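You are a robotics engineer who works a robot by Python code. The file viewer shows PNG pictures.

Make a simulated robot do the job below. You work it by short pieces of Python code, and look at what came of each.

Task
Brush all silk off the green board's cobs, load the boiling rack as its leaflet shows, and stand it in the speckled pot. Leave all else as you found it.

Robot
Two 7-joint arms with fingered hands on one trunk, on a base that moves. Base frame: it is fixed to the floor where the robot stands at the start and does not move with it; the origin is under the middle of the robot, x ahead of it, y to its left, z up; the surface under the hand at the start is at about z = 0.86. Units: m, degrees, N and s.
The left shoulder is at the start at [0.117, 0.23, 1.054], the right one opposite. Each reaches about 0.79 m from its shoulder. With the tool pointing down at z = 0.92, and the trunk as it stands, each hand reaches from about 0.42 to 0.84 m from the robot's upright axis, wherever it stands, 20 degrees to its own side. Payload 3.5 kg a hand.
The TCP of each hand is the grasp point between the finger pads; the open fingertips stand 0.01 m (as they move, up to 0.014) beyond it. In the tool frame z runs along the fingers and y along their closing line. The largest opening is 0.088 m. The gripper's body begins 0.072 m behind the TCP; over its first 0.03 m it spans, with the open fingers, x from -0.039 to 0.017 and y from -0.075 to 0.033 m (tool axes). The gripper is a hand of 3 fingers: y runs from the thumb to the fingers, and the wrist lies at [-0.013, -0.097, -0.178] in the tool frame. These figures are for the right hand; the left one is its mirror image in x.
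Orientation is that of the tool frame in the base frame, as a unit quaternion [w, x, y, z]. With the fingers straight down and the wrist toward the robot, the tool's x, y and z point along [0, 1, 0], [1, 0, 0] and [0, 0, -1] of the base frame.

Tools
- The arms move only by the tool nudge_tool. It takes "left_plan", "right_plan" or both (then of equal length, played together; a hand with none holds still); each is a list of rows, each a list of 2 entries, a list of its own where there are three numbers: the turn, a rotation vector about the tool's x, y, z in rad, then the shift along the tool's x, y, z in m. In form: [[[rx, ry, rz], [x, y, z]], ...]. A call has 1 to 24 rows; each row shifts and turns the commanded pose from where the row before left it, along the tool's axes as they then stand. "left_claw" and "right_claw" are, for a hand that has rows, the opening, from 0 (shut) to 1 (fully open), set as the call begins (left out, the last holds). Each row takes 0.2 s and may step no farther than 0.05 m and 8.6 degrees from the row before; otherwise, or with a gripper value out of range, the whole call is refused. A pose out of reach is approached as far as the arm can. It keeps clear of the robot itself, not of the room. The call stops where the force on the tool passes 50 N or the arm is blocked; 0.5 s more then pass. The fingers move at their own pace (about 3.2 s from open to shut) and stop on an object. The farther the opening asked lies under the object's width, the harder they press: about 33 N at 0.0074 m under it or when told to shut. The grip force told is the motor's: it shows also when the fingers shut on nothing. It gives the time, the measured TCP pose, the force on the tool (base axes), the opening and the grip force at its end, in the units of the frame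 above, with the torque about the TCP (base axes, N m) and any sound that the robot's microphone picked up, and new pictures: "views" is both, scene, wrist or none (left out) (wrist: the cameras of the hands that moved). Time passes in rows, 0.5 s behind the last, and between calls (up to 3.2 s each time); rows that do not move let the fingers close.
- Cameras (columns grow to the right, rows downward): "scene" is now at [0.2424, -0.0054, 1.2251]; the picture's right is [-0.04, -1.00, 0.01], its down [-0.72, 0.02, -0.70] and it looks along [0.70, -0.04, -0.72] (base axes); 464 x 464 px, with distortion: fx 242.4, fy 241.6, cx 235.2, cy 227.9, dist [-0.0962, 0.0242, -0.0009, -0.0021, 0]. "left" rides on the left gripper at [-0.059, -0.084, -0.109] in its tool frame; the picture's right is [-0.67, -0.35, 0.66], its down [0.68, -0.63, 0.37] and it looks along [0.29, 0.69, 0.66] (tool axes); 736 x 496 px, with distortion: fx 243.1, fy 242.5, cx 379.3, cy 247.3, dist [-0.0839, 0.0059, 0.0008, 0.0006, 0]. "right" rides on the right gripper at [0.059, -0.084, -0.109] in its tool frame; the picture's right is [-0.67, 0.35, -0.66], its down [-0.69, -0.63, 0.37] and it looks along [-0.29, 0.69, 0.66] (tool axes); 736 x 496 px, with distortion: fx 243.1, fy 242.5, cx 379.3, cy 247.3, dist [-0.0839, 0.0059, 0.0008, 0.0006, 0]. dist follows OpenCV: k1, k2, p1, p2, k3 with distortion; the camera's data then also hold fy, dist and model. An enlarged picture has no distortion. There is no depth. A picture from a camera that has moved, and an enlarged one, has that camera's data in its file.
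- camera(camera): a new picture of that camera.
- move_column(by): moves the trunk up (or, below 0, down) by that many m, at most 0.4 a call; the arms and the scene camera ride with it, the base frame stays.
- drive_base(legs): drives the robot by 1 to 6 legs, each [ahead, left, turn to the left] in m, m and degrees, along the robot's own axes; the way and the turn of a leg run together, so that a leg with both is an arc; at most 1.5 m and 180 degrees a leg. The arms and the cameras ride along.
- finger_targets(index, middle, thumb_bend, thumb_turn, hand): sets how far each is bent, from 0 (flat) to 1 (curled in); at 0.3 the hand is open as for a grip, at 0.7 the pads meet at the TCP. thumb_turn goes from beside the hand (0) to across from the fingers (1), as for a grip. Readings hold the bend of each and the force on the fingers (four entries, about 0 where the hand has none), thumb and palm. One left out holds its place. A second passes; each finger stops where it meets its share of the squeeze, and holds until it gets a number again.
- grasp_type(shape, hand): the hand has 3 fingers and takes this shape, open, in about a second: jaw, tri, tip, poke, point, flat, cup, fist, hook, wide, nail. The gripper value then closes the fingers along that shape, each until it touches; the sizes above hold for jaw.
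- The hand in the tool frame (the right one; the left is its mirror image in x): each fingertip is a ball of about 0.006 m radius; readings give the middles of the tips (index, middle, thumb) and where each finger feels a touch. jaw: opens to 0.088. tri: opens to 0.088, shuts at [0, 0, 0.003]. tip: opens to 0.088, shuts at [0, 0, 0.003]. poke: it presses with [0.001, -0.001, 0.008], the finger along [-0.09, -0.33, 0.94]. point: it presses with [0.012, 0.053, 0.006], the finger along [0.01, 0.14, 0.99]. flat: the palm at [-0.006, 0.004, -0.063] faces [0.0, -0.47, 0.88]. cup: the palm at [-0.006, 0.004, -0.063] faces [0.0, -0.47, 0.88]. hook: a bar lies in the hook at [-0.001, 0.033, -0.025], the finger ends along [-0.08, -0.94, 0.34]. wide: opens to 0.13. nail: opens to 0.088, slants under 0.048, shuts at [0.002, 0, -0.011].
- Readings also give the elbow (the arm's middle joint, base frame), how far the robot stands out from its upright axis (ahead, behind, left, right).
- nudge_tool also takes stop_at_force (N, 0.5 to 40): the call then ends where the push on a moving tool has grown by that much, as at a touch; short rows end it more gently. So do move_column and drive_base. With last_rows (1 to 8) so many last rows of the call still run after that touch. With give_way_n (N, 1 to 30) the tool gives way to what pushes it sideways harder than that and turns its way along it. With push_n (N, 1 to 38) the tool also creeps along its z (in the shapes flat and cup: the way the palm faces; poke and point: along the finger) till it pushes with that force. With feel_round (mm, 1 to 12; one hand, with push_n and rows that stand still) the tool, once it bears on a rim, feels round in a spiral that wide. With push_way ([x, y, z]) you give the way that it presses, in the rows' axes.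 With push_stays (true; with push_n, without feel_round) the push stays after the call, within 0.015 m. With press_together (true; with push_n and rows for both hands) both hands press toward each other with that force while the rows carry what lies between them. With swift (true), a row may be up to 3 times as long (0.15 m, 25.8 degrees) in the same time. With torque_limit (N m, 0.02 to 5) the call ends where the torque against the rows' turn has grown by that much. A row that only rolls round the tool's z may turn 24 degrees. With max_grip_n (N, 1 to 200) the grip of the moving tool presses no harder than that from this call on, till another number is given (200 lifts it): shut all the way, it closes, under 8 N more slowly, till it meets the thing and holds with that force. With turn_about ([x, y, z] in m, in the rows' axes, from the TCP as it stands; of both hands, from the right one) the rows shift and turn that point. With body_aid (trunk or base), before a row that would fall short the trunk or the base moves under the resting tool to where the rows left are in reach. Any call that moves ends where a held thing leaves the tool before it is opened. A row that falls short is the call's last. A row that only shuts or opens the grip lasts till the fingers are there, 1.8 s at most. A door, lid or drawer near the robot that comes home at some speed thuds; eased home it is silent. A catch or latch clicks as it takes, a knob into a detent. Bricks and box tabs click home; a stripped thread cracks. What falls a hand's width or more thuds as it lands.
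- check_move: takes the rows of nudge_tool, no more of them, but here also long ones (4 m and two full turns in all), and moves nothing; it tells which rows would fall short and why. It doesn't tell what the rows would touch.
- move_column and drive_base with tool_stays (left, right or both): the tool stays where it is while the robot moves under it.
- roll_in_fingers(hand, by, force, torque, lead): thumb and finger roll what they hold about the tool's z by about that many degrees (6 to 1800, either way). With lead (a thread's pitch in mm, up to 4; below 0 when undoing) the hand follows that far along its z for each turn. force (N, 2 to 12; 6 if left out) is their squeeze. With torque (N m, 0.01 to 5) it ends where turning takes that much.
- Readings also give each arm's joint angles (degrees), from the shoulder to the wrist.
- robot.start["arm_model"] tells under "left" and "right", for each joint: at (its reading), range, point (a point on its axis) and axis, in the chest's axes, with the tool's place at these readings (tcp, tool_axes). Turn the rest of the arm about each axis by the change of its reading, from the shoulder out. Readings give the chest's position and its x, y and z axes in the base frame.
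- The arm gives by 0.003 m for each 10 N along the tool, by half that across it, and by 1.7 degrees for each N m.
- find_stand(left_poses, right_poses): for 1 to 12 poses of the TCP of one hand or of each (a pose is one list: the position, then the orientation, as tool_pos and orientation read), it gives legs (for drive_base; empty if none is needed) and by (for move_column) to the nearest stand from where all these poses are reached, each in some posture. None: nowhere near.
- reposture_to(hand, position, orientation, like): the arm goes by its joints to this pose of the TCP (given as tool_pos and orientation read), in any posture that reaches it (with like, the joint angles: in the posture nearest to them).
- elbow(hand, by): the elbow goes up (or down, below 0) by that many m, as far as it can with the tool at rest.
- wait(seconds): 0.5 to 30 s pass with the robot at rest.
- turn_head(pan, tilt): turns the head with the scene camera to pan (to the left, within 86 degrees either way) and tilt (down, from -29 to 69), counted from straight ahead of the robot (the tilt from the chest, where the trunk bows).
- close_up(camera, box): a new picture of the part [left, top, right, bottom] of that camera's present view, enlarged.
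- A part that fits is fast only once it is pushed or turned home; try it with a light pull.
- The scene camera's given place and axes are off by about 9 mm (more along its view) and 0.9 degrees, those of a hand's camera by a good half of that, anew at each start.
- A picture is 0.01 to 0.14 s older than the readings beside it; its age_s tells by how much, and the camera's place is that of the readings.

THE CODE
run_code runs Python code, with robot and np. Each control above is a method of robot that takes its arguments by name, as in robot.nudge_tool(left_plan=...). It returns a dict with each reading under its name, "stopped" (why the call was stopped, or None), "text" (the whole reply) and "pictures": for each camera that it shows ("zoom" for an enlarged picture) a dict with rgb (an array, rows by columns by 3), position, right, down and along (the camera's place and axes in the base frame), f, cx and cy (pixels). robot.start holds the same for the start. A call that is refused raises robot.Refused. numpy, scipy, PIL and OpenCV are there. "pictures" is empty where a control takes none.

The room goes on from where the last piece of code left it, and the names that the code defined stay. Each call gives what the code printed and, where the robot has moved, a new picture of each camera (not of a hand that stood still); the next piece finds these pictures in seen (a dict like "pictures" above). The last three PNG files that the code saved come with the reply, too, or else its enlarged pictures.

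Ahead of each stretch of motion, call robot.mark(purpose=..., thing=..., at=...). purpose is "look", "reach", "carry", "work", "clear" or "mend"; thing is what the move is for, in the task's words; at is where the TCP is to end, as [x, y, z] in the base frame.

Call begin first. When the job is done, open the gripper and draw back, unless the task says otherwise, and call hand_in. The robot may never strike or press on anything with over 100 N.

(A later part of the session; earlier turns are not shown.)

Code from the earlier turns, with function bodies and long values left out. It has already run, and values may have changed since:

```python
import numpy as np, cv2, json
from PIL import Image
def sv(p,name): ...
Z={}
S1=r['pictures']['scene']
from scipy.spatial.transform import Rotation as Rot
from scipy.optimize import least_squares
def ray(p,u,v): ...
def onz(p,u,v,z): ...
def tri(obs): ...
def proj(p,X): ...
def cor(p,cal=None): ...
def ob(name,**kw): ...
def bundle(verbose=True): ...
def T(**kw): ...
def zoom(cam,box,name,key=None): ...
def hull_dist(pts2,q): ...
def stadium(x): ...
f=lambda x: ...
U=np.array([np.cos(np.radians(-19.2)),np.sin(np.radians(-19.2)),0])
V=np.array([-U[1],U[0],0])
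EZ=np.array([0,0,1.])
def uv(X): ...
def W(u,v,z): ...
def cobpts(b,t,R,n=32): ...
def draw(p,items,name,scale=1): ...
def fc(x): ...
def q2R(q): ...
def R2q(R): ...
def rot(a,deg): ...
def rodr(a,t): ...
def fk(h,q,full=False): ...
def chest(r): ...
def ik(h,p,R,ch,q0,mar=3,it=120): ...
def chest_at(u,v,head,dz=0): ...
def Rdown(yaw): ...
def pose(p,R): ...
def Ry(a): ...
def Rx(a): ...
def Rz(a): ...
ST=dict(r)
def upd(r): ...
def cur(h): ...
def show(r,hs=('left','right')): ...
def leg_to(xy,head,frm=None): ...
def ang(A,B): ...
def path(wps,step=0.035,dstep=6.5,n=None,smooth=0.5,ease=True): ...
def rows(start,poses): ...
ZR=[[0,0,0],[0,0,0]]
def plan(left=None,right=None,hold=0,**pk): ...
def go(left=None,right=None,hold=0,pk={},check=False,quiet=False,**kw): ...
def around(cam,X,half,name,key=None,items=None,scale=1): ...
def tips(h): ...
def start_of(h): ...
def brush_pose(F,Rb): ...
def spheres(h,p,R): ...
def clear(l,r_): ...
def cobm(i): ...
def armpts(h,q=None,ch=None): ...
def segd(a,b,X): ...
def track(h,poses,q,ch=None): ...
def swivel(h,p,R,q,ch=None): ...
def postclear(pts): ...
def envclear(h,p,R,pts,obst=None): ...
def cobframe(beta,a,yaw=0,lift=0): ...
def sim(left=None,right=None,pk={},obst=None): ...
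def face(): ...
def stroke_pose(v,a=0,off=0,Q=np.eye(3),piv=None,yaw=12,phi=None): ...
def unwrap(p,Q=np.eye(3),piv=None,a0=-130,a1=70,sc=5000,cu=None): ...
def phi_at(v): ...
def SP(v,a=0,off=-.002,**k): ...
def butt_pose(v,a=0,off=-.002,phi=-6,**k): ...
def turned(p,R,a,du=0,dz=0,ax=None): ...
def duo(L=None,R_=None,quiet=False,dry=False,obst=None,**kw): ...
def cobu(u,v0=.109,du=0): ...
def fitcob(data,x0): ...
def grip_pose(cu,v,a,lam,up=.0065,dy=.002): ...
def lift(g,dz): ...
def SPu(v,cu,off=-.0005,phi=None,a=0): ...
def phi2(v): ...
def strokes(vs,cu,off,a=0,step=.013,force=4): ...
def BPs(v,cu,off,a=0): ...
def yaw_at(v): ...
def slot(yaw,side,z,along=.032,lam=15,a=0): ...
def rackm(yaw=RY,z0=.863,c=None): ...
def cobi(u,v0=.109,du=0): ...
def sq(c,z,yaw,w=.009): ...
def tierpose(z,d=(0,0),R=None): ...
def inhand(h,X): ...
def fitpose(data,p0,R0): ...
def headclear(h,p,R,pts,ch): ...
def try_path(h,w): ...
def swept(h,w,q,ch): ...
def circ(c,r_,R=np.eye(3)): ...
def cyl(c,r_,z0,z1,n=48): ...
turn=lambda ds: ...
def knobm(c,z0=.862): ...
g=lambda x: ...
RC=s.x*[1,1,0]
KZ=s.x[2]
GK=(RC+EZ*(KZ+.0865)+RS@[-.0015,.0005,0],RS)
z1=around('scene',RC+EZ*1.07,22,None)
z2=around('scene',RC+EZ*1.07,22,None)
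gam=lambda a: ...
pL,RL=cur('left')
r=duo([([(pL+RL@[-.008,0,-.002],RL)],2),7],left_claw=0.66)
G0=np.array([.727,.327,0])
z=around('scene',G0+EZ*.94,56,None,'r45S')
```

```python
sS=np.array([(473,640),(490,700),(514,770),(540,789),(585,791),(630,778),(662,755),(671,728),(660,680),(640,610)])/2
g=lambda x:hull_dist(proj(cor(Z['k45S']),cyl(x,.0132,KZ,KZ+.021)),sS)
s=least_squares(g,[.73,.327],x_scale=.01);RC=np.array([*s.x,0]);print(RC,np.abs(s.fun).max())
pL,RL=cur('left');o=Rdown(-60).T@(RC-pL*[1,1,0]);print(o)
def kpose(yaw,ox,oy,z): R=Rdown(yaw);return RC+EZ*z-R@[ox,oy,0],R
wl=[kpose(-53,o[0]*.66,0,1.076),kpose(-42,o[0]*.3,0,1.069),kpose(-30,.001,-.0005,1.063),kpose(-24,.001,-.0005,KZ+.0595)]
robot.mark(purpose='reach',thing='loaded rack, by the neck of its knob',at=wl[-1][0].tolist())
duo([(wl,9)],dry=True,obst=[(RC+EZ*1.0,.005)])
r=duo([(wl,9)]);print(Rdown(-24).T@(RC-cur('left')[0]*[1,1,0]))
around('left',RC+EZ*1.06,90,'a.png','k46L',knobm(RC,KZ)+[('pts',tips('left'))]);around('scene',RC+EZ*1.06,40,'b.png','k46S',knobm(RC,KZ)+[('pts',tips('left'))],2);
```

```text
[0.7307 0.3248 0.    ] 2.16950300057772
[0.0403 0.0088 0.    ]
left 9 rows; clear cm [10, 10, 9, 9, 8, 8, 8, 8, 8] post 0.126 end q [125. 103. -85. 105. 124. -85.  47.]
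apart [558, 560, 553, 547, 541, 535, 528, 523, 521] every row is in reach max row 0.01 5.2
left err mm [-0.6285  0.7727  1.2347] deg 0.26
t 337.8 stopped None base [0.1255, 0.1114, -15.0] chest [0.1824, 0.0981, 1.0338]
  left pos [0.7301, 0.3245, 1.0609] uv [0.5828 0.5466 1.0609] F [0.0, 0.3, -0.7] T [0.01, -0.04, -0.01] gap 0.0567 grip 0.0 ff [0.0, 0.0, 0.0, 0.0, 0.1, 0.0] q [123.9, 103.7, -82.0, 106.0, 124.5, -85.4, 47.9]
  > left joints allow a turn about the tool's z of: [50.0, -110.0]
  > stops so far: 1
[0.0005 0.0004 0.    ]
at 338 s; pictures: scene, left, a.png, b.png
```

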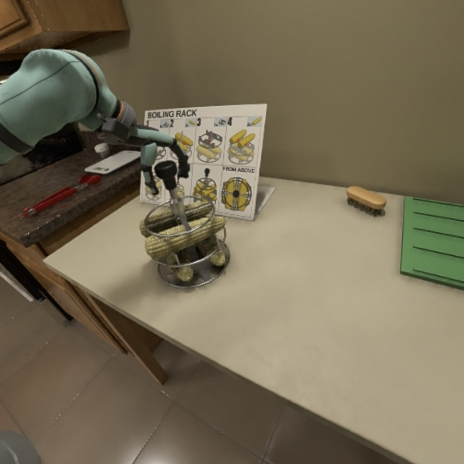

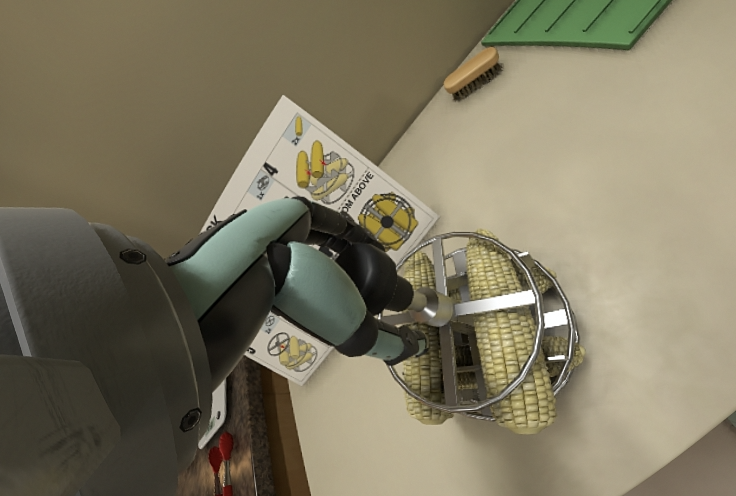

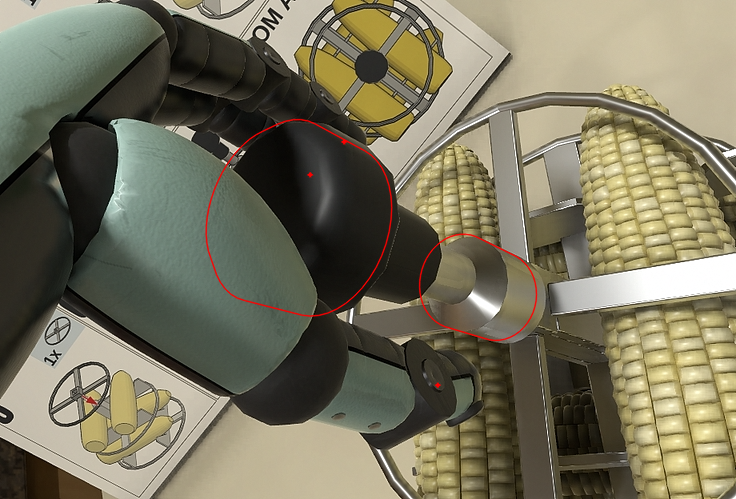

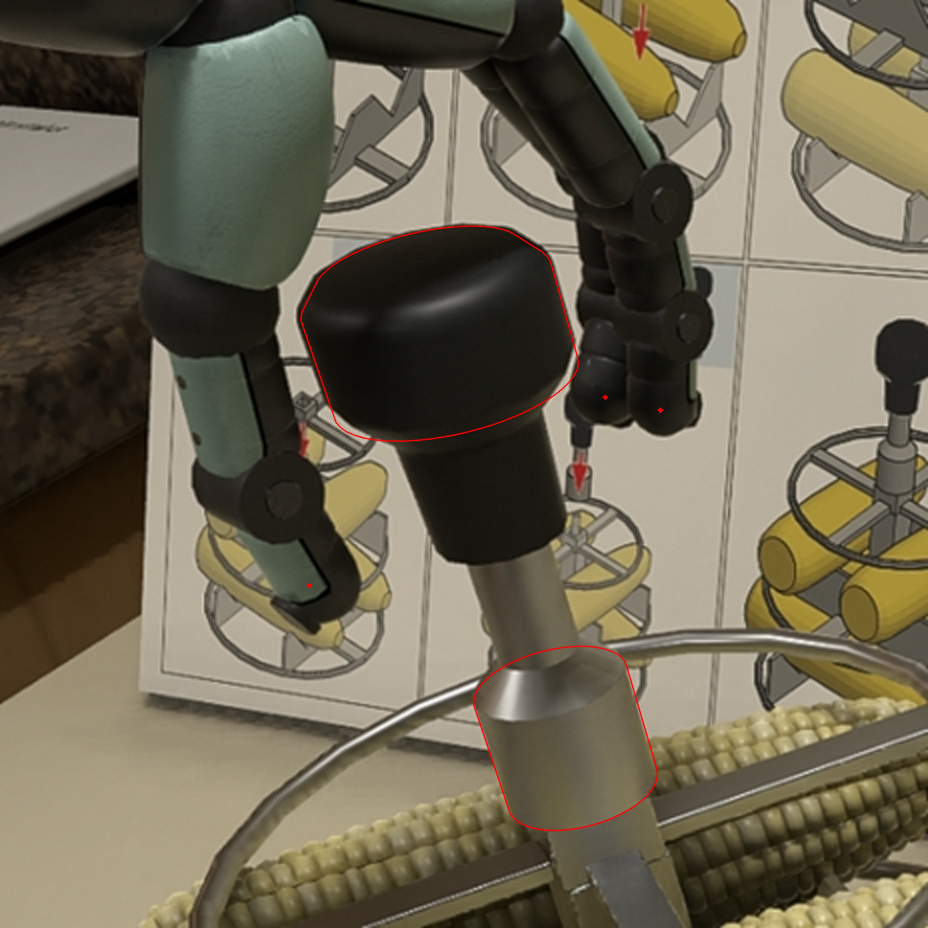

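```python
r=duo([([kpose(-24,.0025,-.0005,KZ+.061)],2),5],left_claw=0.0,max_grip_n=200);print(r['left_fingertips'])
around('scene',RC+EZ*1.06,40,'a.png','k47S')
assert r['left_finger_gap']>.004 and not r['stopped']
pL,RL=cur('left');RACK_DZ=pL[2]-.862
robot.mark(purpose='carry',thing='loaded rack to the speckled pot',at=(pL+EZ*.03).tolist())
r=duo([([(pL+EZ*.028,RL)],6),4]);print(r['left_fingertips'])
z=around('scene',RC+EZ*1.08,40,None,'k48S');draw(z,[],'b.png',2);around('scene',RC+EZ*.98,75,'c.png');
```

```text
left err mm [ 2.1816 -0.157   0.6347] deg 0.21
t 339.6 stopped None base [0.1255, 0.1114, -15.0] chest [0.1825, 0.0981, 1.0338]
  left pos [0.7323, 0.3222, 1.0618] uv [0.5856 0.5451 1.0618] F [0.9, -0.1, 0.8] T [-0.02, 0.0, 0.0] gap 0.0192 grip 10.0 ff [0.8, 1.5, 0.1, 0.0, 0.9, 0.1] q [123.9, 103.3, -81.9, 105.9, 124.4, -85.5, 48.3]
  > left_mean force: [-0.03, 0.2, 0.1]
  > left_touch: [[-0.0025, 0.0088, 0.0023], [0.0075, 0.0075, 0.0048], [0.0014, -0.0219, -0.0169]]
  > right_mean force: [0.19, 0.06, -0.21]
  > left joints allow a turn about the tool's z of: [50.0, -110.0]
  > stops so far: 1
[[-0.0048, 0.0133, 0.0037], [0.0088, 0.0116, 0.0047], [0.0002, -0.0216, 0.0033]]
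left err mm [-2.9  0.1 -1.1] deg 0.19
t 342.3 stopped None base [0.1255, 0.1114, -15.0] chest [0.1843, 0.0996, 1.0343]
  left pos [0.7294, 0.3223, 1.0887] uv [0.5828 0.5442 1.0887] F [-0.4, 0.1, -14.3] T [-0.05, -0.14, 0.0] gap 0.0159 grip 32.8 ff [24.7, 17.1, 0.0, 0.1, 35.0, 0.0] q [126.4, 101.8, -79.6, 103.0, 127.8, -91.4, 49.9]
  > left_mean force: [0.03, -0.18, -14.09]
  > left_touch: [[-0.0034, 0.0091, 0.0015], [0.0044, 0.0089, 0.003], [-0.001, -0.0123, 0.0008]]
  > right_mean force: [-0.08, 0.06, 0.02]
  > left joints allow a turn about the tool's z of: [50.0, -110.0]
  > stops so far: 1
[[-0.0045, 0.0119, 0.0015], [0.0051, 0.0114, 0.0041], [-0.0023, -0.0153, 0.0011]]
at 343 s; pictures: scene, left, a.png, b.png, c.png
```

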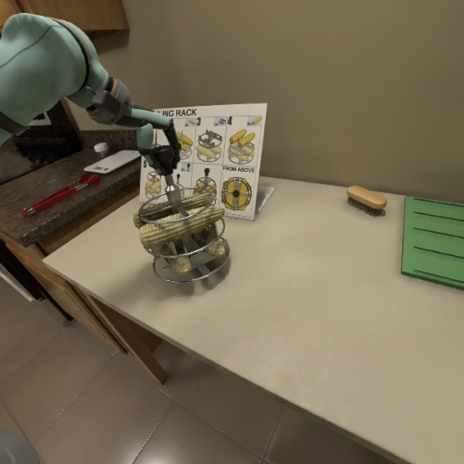

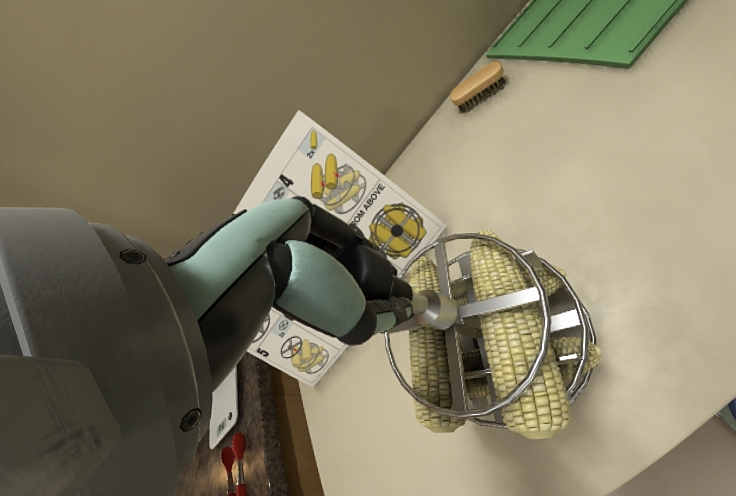

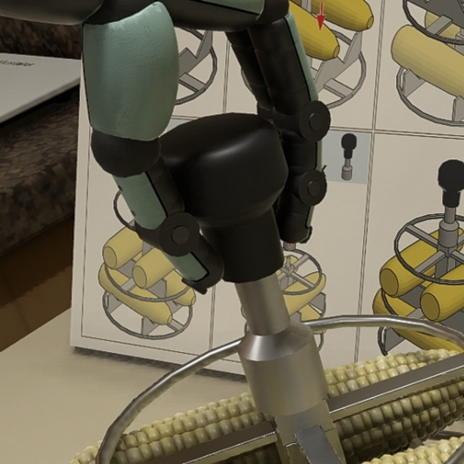

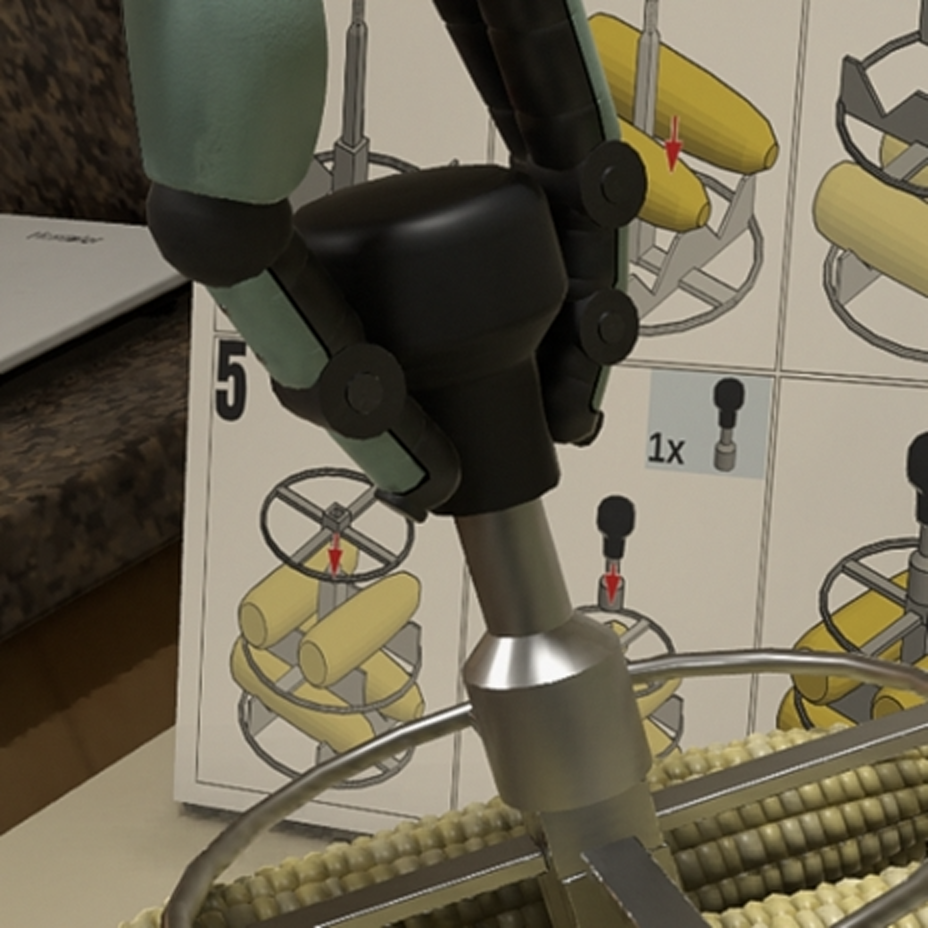

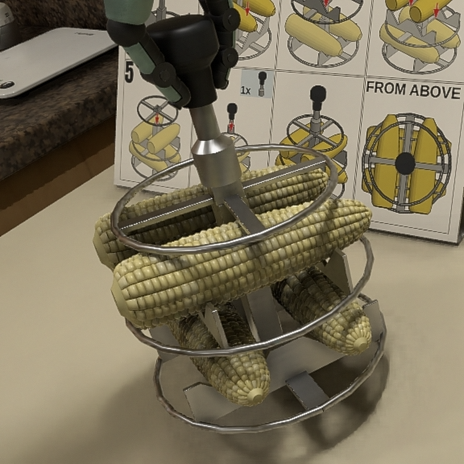

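```python
x=T(pot2=(115,196),potR=(378,112));print(x,uv(x[0]))
x=T(pot2=(140,278),potR=(238,222));print(x,uv(x[0]))
x=T(pot2=(119,356),potR=(22,75));print('stove front right',x,uv(x[0]))
c1=cor(S1)
for n,q in dict(island=(112,254),island2=(0,313),island3=(92,246),counter=(318,218),tableL=(325,237),sinkfront=(80,217)).items(): print(n,uv(onz(c1,*q,.92 if n!='tableL' else .862)))
print('island foot',uv(onz(c1,137,368,0)),uv(onz(c1,55,458,0)))
print(ST['stands out'],ST['trunk travel left (down, up)'],ST['left_elbow'],ST['right_elbow'])
```

```text
(array([1.2884, 2.0073, 1.0818]), array([0.0019, 0.0019])) [0.5566 2.3193 1.0818]
(array([1.2314, 1.9286, 0.9329]), array([0.0008, 0.0008])) [0.5286 2.2262 0.9329]
stove front right (array([0.8783, 1.4313, 0.922 ]), array([0.0024, 0.0024])) [0.3588 1.6406 0.922 ]
island [-0.5448  1.2244  0.92  ]
island2 [-0.8622  0.8759  0.92  ]
island3 [-0.8009  1.4755  0.92  ]
counter [0.4003 1.0014 0.92  ]
tableL [0.3989 0.9479 0.862 ]
sinkfront [-1.8357  2.9789  0.92  ]
island foot [-0.8768  1.3773  0.    ] [-1.1758  0.8735  0.    ]
[0.598, 0.247, 0.576, 0.555] [-0.121, 0.333] [0.4446, 0.5481, 1.156] [0.1795, -0.3981, 1.2051]
at 343 s; pictures: none, as the robot has not moved
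```

```python
pL,RL=cur('left')
POT=W(.545,2.26,0)
robot.mark(purpose='carry',thing='loaded rack to the speckled pot',at=(POT+EZ*1.13).tolist())
RLv=rot([0.3,1,0],-3.0)@RL
print((RLv@RL.T)@np.array([-.010,.0036,-.14]))
r=duo([([(pL+W(-.0,0,.04),RLv)],7),2])
r=upd(robot.move_column(by=0.23));show(r);print(r['chest axes'],r['stands out'],r['left_elbow'],r['right_elbow'])
r=upd(robot.turn_head(pan=68,tilt=22));S6=r['pictures']['scene']
```

```text
[-0.003   0.0015 -0.1404]
left err mm [ 2.5  0.5 -1.8] deg 0.70
t 344.8 stopped None base [0.1255, 0.1114, -15.0] chest [0.1842, 0.0995, 1.0344]
  left pos [0.7319, 0.3228, 1.1269] uv [0.585  0.5455 1.1269] F [0.1, -0.4, -14.2] T [-0.02, -0.04, -0.03] gap 0.0157 grip 33.3 ff [21.8, 15.6, 0.1, 0.1, 34.0, 0.0] q [129.4, 100.1, -76.8, 98.9, 130.1, -96.1, 50.2]
  > left_mean force: [0.01, 0.25, -14.07]
  > left_touch: [[-0.0043, 0.0086, 0.0019], [0.0064, 0.0103, 0.0025], [-0.0013, -0.0119, 0.0009]]
  > right_mean force: [0.12, 0.24, 0.18]
  > left joints allow a turn about the tool's z of: [50.0, -110.0]
  > stops so far: 1
t 348.4 stopped None base [0.1255, 0.1114, -15.0] chest [0.1101, 0.1202, 1.2757]
  left pos [0.7324, 0.3218, 1.3569] uv [0.5858 0.5448 1.3569] F [-0.2, 0.0, -13.1] T [-0.01, -0.06, -0.03] gap 0.0156 grip 33.1 ff [21.6, 15.8, 0.0, 0.0, 34.0, 0.0] q [94.1, 82.4, -57.6, 84.1, 120.9, -94.7, 45.7]
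  right pos [0.5377, -0.3446, 1.3694] uv [ 0.6211 -0.1486  1.3694] F [0.5, -0.2, -0.3] T [0.01, 0.04, -0.01] gap 0.0515 grip 0.0 ff [0.0, 0.0, 0.0, 0.1, 0.1, 0.0] q [146.0, 82.6, -127.0, 91.4, -89.8, 67.3, -172.6]
  > left_touch: [[-0.0044, 0.0088, 0.0015], [0.0064, 0.0102, 0.0029], [-0.0016, -0.0123, 0.0014]]
  > stops so far: 1
  > the right hand was carried 0.022 m aside
[[0.9651, -0.2595, -0.0348], [0.2596, 0.9657, -0.0014], [0.0339, -0.0077, 0.9994]] [0.578, 0.247, 0.542, 0.523] [0.4302, 0.5269, 1.3899] [0.1356, -0.352, 1.4881]
at 351 s; pictures: scene, right, left
```

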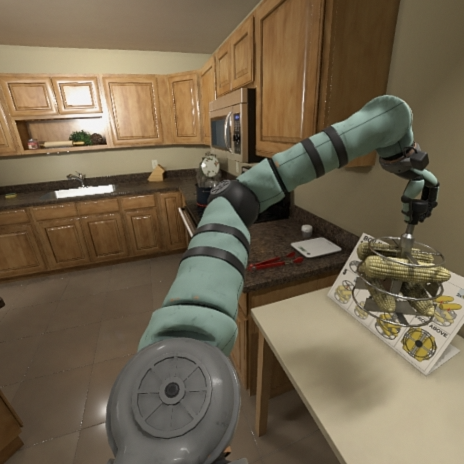

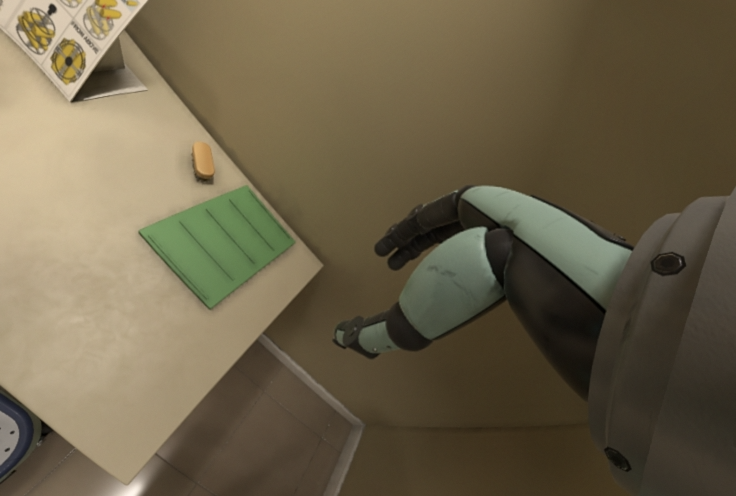

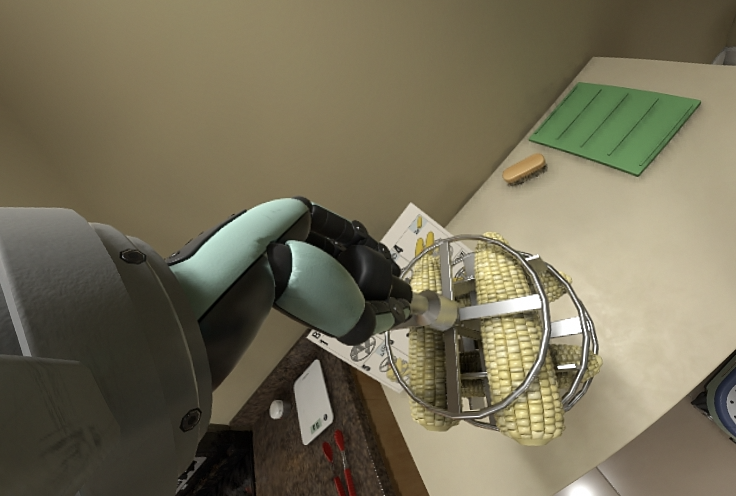

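```python
import inspect
r = robot.camera(camera="scene")
p = r['pictures']['scene']
from PIL import Image
Image.fromarray(p['rgb']).resize((928,928), Image.LANCZOS).save('s.png')
print({k:(v if k!='pictures' else None) for k,v in ST.items() if k!='text'})
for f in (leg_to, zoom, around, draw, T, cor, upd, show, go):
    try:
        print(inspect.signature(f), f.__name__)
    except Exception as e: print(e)
```

```text
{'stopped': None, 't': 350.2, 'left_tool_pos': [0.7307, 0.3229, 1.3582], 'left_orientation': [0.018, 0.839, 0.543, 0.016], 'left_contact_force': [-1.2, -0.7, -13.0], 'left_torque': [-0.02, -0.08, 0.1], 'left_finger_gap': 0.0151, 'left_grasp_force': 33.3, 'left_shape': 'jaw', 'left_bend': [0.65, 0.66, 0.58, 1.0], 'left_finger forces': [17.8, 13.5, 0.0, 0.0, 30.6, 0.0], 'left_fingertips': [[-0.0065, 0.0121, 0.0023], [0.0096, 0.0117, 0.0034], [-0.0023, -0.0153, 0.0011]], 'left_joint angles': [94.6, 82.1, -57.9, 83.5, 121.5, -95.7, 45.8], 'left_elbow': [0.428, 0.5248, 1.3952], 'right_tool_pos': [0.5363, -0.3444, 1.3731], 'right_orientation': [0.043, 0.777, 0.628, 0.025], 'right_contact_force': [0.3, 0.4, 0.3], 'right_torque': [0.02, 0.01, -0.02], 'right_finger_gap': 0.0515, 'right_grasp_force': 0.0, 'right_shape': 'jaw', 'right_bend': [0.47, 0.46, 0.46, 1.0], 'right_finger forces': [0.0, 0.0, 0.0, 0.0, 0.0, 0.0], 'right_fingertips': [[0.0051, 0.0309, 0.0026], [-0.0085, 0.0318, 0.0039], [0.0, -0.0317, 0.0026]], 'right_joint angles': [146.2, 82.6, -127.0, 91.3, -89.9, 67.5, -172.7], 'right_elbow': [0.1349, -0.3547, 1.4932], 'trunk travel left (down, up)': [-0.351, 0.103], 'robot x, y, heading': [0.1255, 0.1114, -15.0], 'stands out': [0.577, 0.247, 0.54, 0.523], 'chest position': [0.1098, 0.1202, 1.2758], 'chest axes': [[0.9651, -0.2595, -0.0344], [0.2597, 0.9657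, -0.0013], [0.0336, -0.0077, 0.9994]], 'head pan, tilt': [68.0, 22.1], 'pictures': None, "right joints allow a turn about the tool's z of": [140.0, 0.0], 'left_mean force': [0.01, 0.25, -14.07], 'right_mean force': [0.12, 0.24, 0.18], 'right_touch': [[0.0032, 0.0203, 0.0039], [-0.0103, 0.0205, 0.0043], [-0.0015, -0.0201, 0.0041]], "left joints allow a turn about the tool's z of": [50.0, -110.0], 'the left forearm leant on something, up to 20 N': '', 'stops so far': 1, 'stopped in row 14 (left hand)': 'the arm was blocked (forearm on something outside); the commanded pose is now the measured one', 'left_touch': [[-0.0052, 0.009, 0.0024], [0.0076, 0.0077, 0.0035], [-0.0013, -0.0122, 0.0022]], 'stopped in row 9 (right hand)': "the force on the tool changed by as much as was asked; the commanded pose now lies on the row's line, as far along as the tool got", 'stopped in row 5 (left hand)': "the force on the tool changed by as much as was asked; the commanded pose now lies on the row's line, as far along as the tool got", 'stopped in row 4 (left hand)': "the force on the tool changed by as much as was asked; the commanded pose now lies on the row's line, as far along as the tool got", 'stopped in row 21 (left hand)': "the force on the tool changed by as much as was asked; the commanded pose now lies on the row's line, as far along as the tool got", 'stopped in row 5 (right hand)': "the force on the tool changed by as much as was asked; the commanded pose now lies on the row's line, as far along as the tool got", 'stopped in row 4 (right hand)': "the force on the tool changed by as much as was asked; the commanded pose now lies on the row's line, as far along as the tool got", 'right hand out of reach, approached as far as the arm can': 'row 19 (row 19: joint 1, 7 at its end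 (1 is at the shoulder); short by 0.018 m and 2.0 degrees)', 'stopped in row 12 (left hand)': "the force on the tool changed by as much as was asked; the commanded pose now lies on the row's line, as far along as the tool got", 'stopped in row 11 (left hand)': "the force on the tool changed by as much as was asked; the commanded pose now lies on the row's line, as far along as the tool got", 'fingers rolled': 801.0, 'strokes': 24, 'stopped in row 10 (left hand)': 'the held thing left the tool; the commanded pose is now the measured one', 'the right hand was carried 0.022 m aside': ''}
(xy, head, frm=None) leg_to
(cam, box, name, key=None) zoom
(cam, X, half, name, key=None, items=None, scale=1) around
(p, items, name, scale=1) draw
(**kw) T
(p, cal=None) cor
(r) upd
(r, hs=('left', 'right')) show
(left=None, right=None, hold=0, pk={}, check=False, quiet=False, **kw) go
at 352 s; pictures: s.png
```

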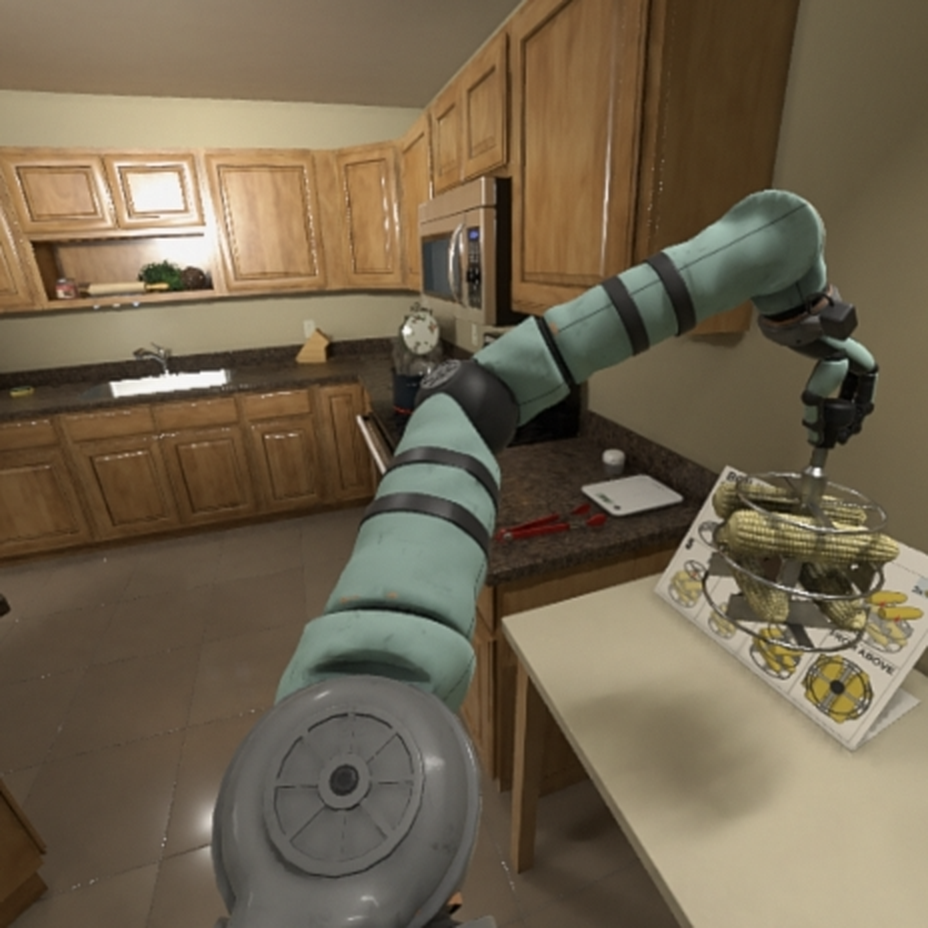

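```python
zA = zoom('scene',[170,80,310,220],'zA.png','mwA')
p['cam']='scene'
S7=p
pc=cor(p)
print(pc.keys())
def ray(pp,u,v):
    a=onz(pp,u,v,pp['position'][2]-1.0); 
    return a
import cv2
def rayd(pp,u,v):
    K=np.array([[pp['f'],0,pp['cx']],[0,pp.get('fy',pp['f']),pp['cy']],[0,0,1]],float)
    d=np.array(pp.get('dist',[0,0,0,0,0]) or [0,0,0,0,0],float)
    x,y=cv2.undistortPoints(np.array([[[u,v]]],float),K,d)[0,0]
    D=np.array(pp['right'])*x+np.array(pp['down'])*y+np.array(pp['along'])
    return np.array(pp['position'],float),D/np.linalg.norm(D)
def onv(pp,u,v,vv):
    o,D=rayd(pp,u,v); t=(vv-o@V)/(D@V); return o+t*D
def onu(pp,u,v,uu):
    o,D=rayd(pp,u,v); t=(uu-o@U)/(D@U); return o+t*D
for nm,px,vv in [('mw bottom front',(482/2,322/2),1.64),('mw top front',(481/2,177/2),1.64),('cab near front',(640/2,240/2),1.0),('cab near back bottom',(750/2,331/2),1.0)]:
    X=onv(pc,*px,vv); print(nm,np.round([X@U,X@V,X[2]],3))
print(np.round([pc['position']@U,pc['position']@V,pc['position'][2]],3))
```

```text
dict_keys(['position', 'right', 'down', 'along', 'f', 'cx', 'cy', 'fy', 'dist', 'model', 'age_s', 'rgb', 'cam'])
Traceback (most recent call last):
  File "code113", line 22, in <module>
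    X=onv(pc,*px,vv); print(nm,np.round([X@U,X@V,X[2]],3))
  File "code113", line 18, in onv
    o,D=rayd(pp,u,v); t=(vv-o@V)/(D@V); return o+t*D
        ~~~~^^^^^^^^
  File "code113", line 13, in rayd
    d=np.array(pp.get('dist',[0,0,0,0,0]) or [0,0,0,0,0],float)
               ^^^^^^^^^^^^^^^^^^^^^^^^^^^^^^^^^^^^^^^^^
ValueError: The truth value of an array with more than one element is ambiguous. Use a.any() or a.all()
at 352 s; pictures: zA.png
```

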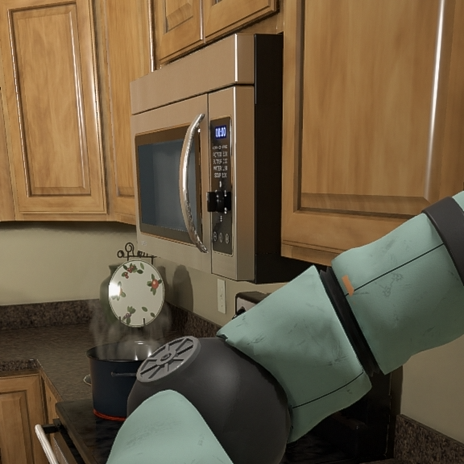

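```python
def rayd(pp,u,v):
    K=np.array([[pp['f'],0,pp['cx']],[0,pp.get('fy',pp['f']),pp['cy']],[0,0,1]],float)
    d=pp.get('dist',None); d=np.zeros(5) if d is None else np.array(d,float)
    x,y=cv2.undistortPoints(np.array([[[u,v]]],float),K,d)[0,0]
    D=np.array(pp['right'])*x+np.array(pp['down'])*y+np.array(pp['along'])
    return np.array(pp['position'],float),D/np.linalg.norm(D)
def P3(X): return np.round([X@U,X@V,X[2]],3)
for nm,px,vv in [('mw bottom front',(482/2,322/2),1.64),('mw top front',(481/2,177/2),1.64),('cab near front',(640/2,240/2),1.0),('cab near back bottom',(750/2,331/2),1.0)]:
    X=onv(pc,*px,vv); print(nm,P3(X))
print(P3(np.array(pc['position'])))
zc=cor(Z['mwA'])
print(P3(onv(zc,237,280,1.64)), P3(onv(zc,138,250,2.40)), P3(onv(zc,180,180,1.85)))
print('pot base', P3(onz(zc,95,411,0.925)), P3(onz(zc,122,419,0.925)), 'stove far front corner', P3(onz(zc,56,403,0.925)))
print('leg', leg_to(W(-0.04,0.35,0)[:2],-19.2))
```

```text
mw bottom front [0.611 1.64  1.345]
mw top front [0.615 1.64  1.739]
cab near front [0.675 1.    1.551]
cab near back bottom [0.968 1.    1.382]
[0.118 0.248 1.52 ]
[0.618 1.64  1.337] [0.603 2.4   1.334] [0.574 1.85  1.513]
Traceback (most recent call last):
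  File "code113", line 8, in ray
    a=onz(pp,u,v,pp['position'][2]-1.0);
  File "code9", line 12, in onz
    o,d=ray(p,u,v); return o+d*(z-o[2])/d[2]
        ~~~^^^^^^^
  File "code113", line 8, in ray
    a=onz(pp,u,v,pp['position'][2]-1.0);
  File "code9", line 12, in onz
    o,d=ray(p,u,v); return o+d*(z-o[2])/d[2]
        ~~~^^^^^^^
RecursionError: maximum recursion depth exceeded
at 352 s; pictures: none, as the robot has not moved
```

```python
ray=rayd
X=onz(pc,100,300,0.0); print(proj(pc,X))
print('pot base', P3(onz(zc,95,411,0.925)), P3(onz(zc,122,419,0.925)), 'stove far front corner', P3(onz(zc,56,403,0.925)))
print('leg', leg_to(W(-0.04,0.35,0)[:2],-19.2))
import dis
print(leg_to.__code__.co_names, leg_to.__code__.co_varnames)
```

```text
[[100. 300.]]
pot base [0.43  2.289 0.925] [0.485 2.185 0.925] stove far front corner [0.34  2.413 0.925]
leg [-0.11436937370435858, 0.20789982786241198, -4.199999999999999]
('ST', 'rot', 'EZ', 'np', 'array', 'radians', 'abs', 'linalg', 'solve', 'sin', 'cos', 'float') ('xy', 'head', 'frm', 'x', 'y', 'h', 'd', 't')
at 352 s; pictures: none, as the robot has not moved
```

```python
robot.mark(purpose='carry', thing='loaded rack to the speckled pot', at=[float(x) for x in W(0.46,1.96,1.357)])
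A=W(-0.07,0.50,0)[:2]; B=W(-0.07,1.60,0)[:2]
l1=leg_to(A,-19.2); l2=leg_to(B,-19.2,frm=(A[0],A[1],-19.2))
print(l1,l2)
r=upd(robot.drive_base(legs=[l1,l2]))
show(r,['left'])
print(ST['robot x, y, heading'], P3(np.array(ST['left_tool_pos'])))
```

```text
[-0.13885815172912747, 0.35893221113392343, -4.199999999999999] [1.918231604051133e-17, 1.1000000000000003, 0.0]
t 359.9 stopped None base [0.4541, 1.5388, -19.1] chest [0.4459, 1.5453, 1.2751]
  left pos [1.0786, 1.7029, 1.3575] uv [0.4586 1.9629 1.3575] F [-0.1, 0.8, -13.6] T [-0.05, -0.15, 0.01] gap 0.0155 grip 33.3 ff [20.5, 16.4, 0.0, 0.0, 32.9, 0.0] q [94.6, 82.1, -57.8, 83.5, 121.5, -95.7, 45.7]
  > left_touch: [[-0.0042, 0.0081, 0.0024], [0.0062, 0.0088, 0.0036], [-0.0012, -0.0129, 0.0012]]
  > stops so far: 1
[0.4541, 1.5388, -19.1] [0.459 1.963 1.358]
at 360 s; pictures: scene, right, left
```

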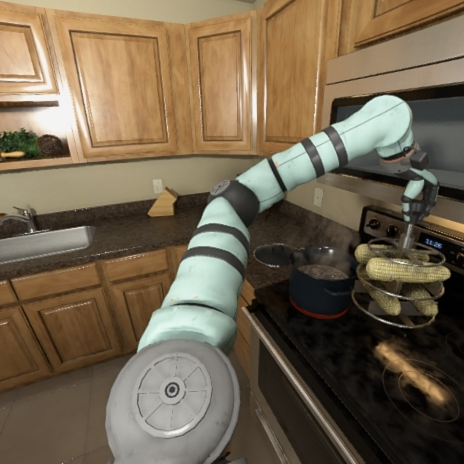

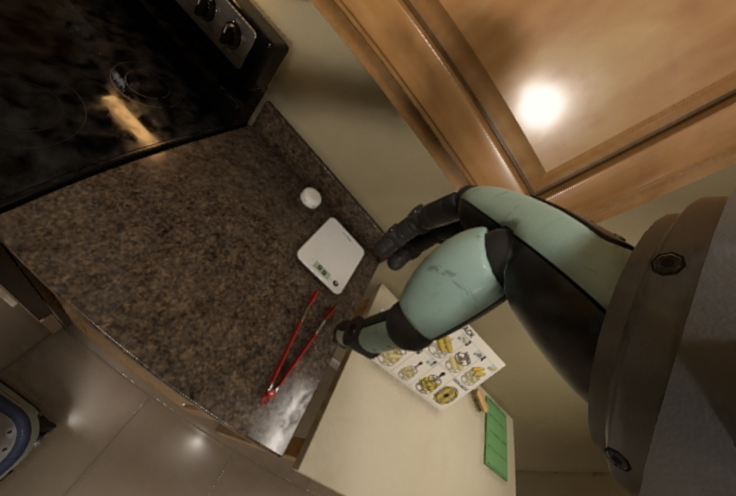

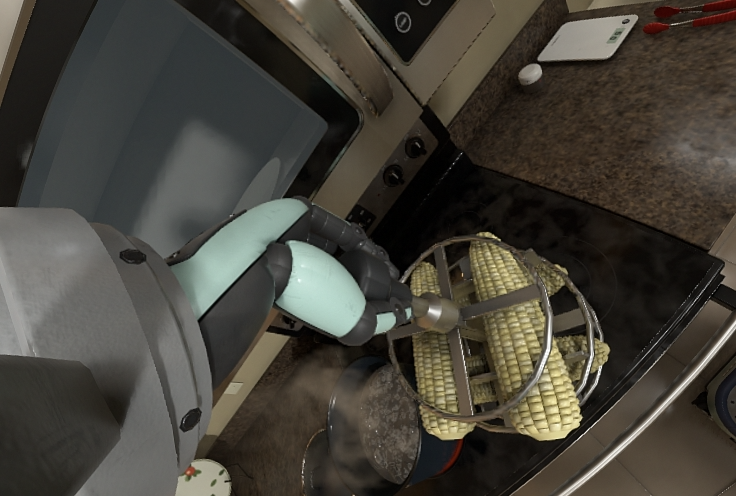

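```python
S8=dict(seen['scene']); S8['cam']='scene'
L8=dict(seen['left']); L8['cam']='left'
z1=zoom('scene',[275,235,365,325],'z1.png','potS')
z2=zoom('left',[290,345,500,487],'z2.png','potL')
z3=zoom('scene',[230,150,410,330],'z3.png','potS2')
for f in ('z1.png','z3.png'):
    Image.open(f).resize((928,928),Image.LANCZOS).save(f)
print(Z['potL']['rgb'].shape, Z['potS']['rgb'].shape)
```

```text
(499, 736, 3) (464, 464, 3)
at 361 s; pictures: z2.png, z1.png, z3.png
```

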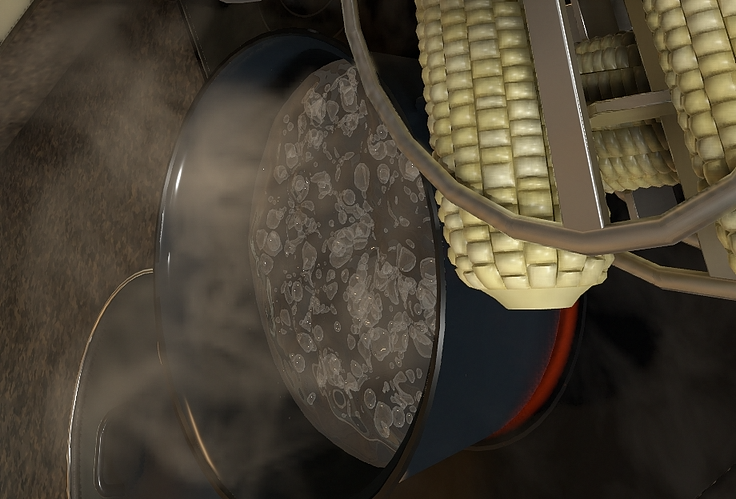

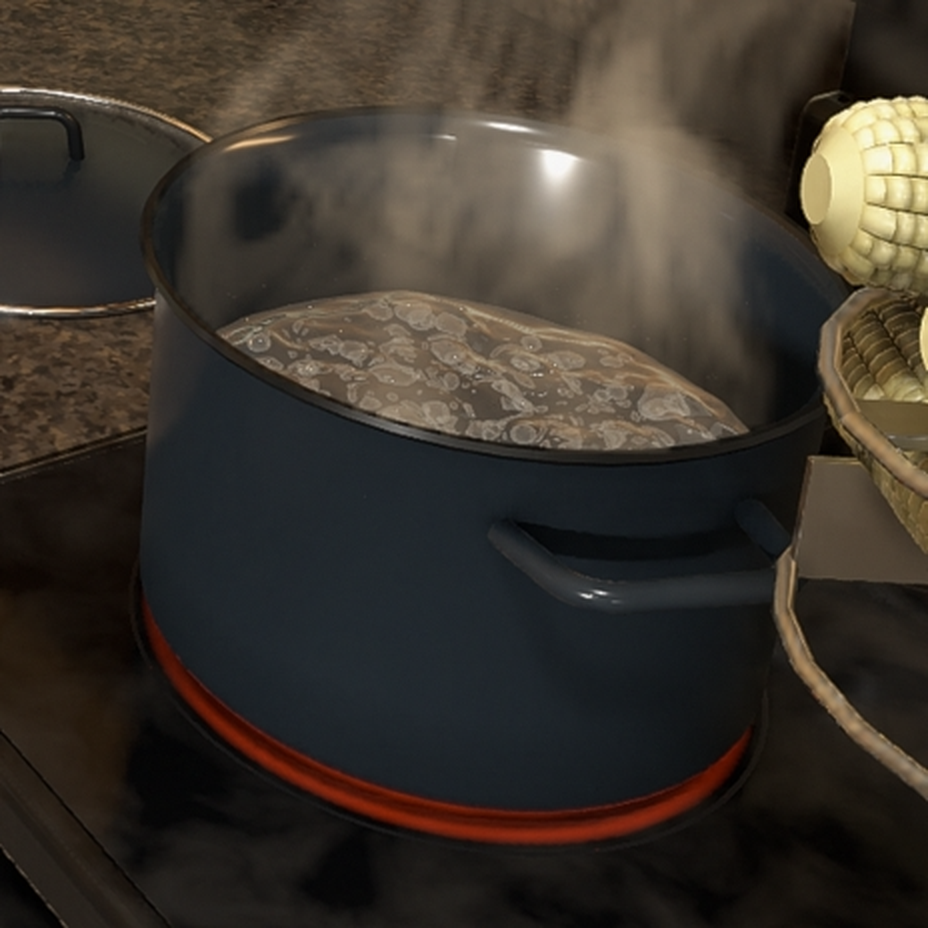

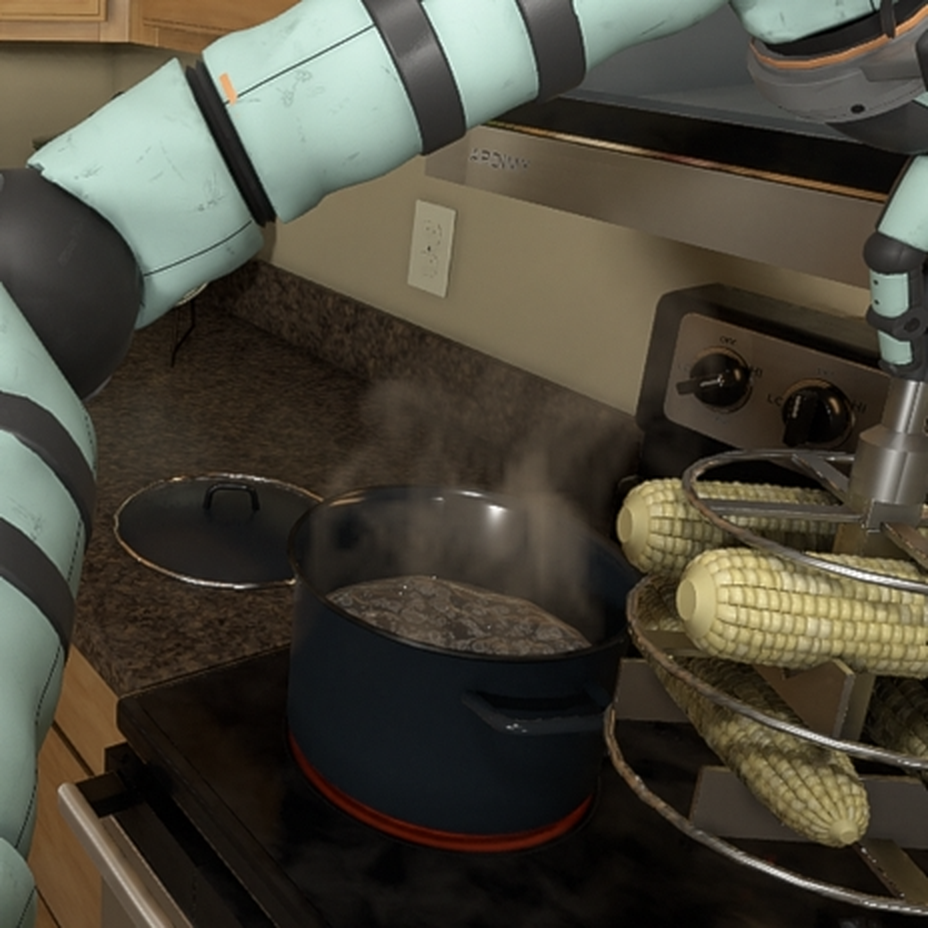

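```python
from scipy.optimize import least_squares
rimS=np.array([(148,230),(160,275),(200,325),(260,372),(330,403),(420,433),(520,453),(600,457),(700,450),(770,433),(815,410),(160,187),(200,152),(270,122),(350,109),(430,110),(520,119),(600,136),(780,218),(825,262)])/2
rimL=np.array([(156,250),(160,190),(180,130),(210,77),(250,43),(290,31),(330,40),(441,270),(441,320),(433,380),(417,435),(395,475),(160,330),(180,410),(210,478)],float)
rimA=np.array([(87,353),(95,359),(115,361),(135,361),(100,346),(120,342)],float)
cams=[(cor(Z['potS']),rimS),(cor(Z['potL']),rimL),(cor(Z['mwA']),rimA)]
def res(x,cams=cams):
    c=W(x[0],x[1],x[2]); out=[]
    th=np.linspace(0,2*np.pi,1440)
    C=c+x[3]*(np.outer(np.cos(th),U)+np.outer(np.sin(th),V))
    for pp,pts in cams:
        q=proj(pp,C)
        dist=np.linalg.norm(c-pp['position'])
        for a in pts:
            out.append(np.min(np.linalg.norm(q-a,axis=1))/pp['f']*dist*1000*(0.3 if dist>1.5 else 1))
    return np.array(out)
for cs in (cams,cams[:2]):
    s=least_squares(lambda x:res(x,cs),[0.54,2.26,1.07,0.12],diff_step=1e-4)
    print(np.round(s.x,4), np.round(s.fun,1))
PX=s.x
zs=cor(Z['potS'])
for zz in (0.90,0.92,0.94):
    pts=np.array([onz(zs,a[0]/2,a[1]/2,zz) for a in [(146,600),(175,655),(230,710),(320,765),(420,798),(520,810),(620,803),(700,772),(748,728)]])
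    q=np.c_[pts@U,pts@V]
    s2=least_squares(lambda x:np.linalg.norm(q-x[:2],axis=1)-x[2],[0.54,2.26,0.11]); print(zz,np.round(s2.x,4))
z4=zoom('scene',[288,262,348,322],'z4.png')
a=np.array(Image.open('z4.png').convert('RGB')).astype(float)
Image.fromarray(np.clip(a*3.2,0,255).astype('uint8')).resize((928,928),Image.LANCZOS).save('z4.png')
```

```text
[0.5392 2.2655 1.0831 0.1216] [1.2 1.2 0.8 0.8 0.2 0.5 0.9 0.4 0.3 0.3 0.2 0.1 0.2 0.7 0.8 0.1 0.2 0.2 1.  2.6 0.7 3.4 1.6 1.1 0.5 0.6 0.9 0.9 0.9 0.7 0.8 0.8 0.3 1.7 0.5 0.  0.9 1.2 1.
 1.1 1.8]
[0.5394 2.2658 1.0828 0.1217] [1.3 1.4 1.  0.7 0.2 0.4 0.8 0.4 0.1 0.2 0.3 0.2 0.2 0.7 0.9 0.1 0.2 0.3 0.9 2.5 0.7 3.4 1.6 1.1 0.6 0.7 0.9 0.8 0.9 0.8 0.8 0.7 0.3 1.7 0.6]
0.9 [0.5696 2.2971 0.1189]
0.92 [0.5503 2.2778 0.1151]
0.94 [0.5311 2.2586 0.1112]
at 361 s; pictures: z4.png
```

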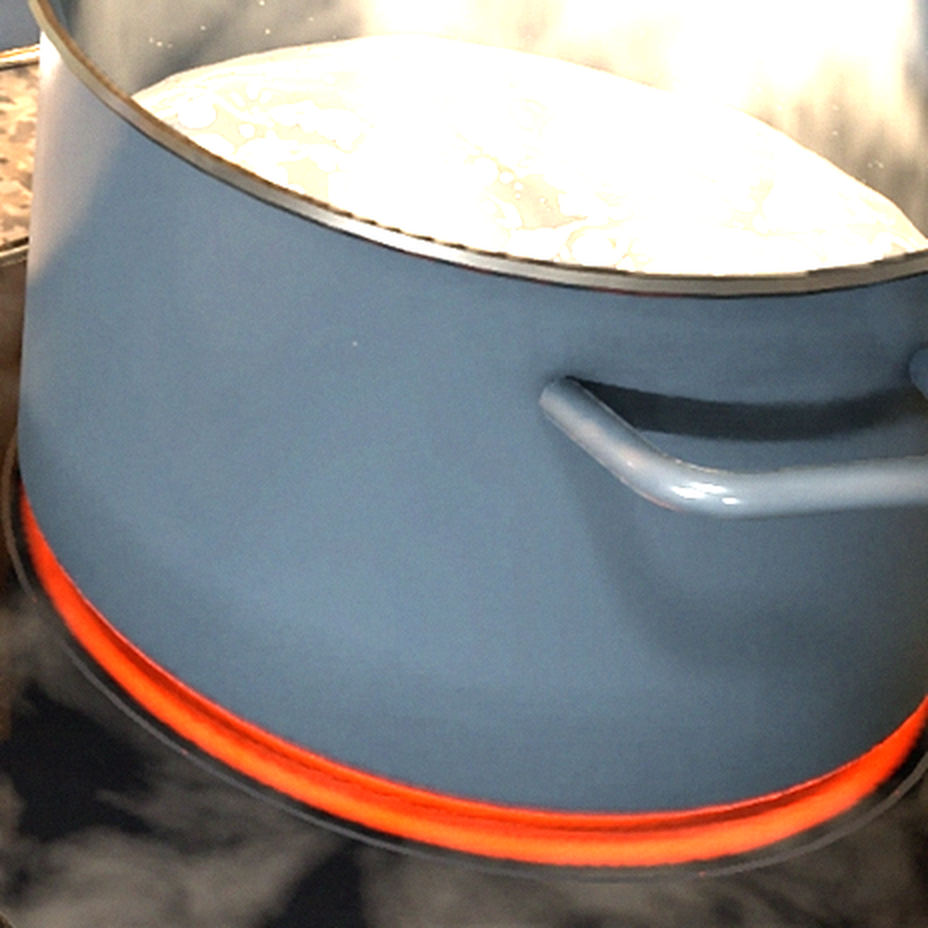

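```python
found=[]
for k,vv in list(globals().items()):
    if isinstance(vv,dict) and 'rgb' in vv and 'along' in vv:
        al=np.array(vv['along']); 
        found.append((k,vv['rgb'].shape,P3(np.array(vv['position'])).tolist(),round(float(np.degrees(np.arctan2(al@V,al@U)))),round(float(np.degrees(np.arcsin(-al[2])))),round(vv['f'])))
for f in found: print(f)
print('Z:')
for k,vv in Z.items():
    al=np.array(vv['along']); az=round(float(np.degrees(np.arctan2(al@V,al@U)))); el=round(float(np.degrees(np.arcsin(-al[2]))))
    if el<28: print(k,vv['rgb'].shape,P3(np.array(vv['position'])).tolist(),az,el,round(vv['f']))
```

```text
('S1', (464, 464, 3), [0.144, 0.155, 1.268], 94, 20, 242)
('S2', (464, 464, 3), [0.191, 0.137, 1.243], 65, 34, 242)
('S3', (464, 464, 3), [0.237, 0.066, 1.232], 10, 41, 242)
('p', (464, 464, 3), [0.124, 0.251, 1.518], 73, 23, 242)
('S4', (464, 464, 3), [0.187, 0.064, 1.185], 19, 79, 242)
('z', (464, 464, 3), [0.317, 0.217, 1.235], 37, 37, 1351)
('zl', (499, 736, 3), [0.612, 0.071, 0.972], 0, 19, 406)
('zs', (464, 464, 3), [-0.027, 1.699, 1.52], 68, 22, 1170)
('zr', (499, 736, 3), [0.696, 0.017, 1.074], 12, 47, 354)
('z1', (464, 464, 3), [-0.021, 1.702, 1.518], 69, 23, 1170)
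('z2', (499, 736, 3), [0.362, 1.916, 1.463], 13, 39, 708)
('c1', (464, 464, 3), [0.139, 0.149, 1.271], 93, 20, 242)
('S6', (464, 464, 3), [0.124, 0.251, 1.518], 73, 23, 242)
('zA', (464, 464, 3), [0.124, 0.251, 1.518], 73, 23, 765)
('S7', (464, 464, 3), [0.124, 0.251, 1.518], 73, 23, 242)
('pc', (464, 464, 3), [0.118, 0.248, 1.52], 72, 22, 242)
('zc', (464, 464, 3), [0.118, 0.248, 1.52], 72, 22, 765)
('S8', (464, 464, 3), [-0.021, 1.702, 1.518], 69, 23, 242)
('L8', (496, 736, 3), [0.362, 1.915, 1.463], 13, 38, 243)
('z3', (464, 464, 3), [-0.021, 1.702, 1.518], 69, 23, 584)
('z4', (464, 464, 3), [-0.021, 1.702, 1.518], 69, 23, 1753)
Z:
mwA (464, 464, 3) [0.124, 0.251, 1.518] 73 23 765
potS (464, 464, 3) [-0.021, 1.702, 1.518] 69 23 1170
potS2 (464, 464, 3) [-0.021, 1.702, 1.518] 69 23 584
at 361 s; pictures: none, as the robot has not moved
```

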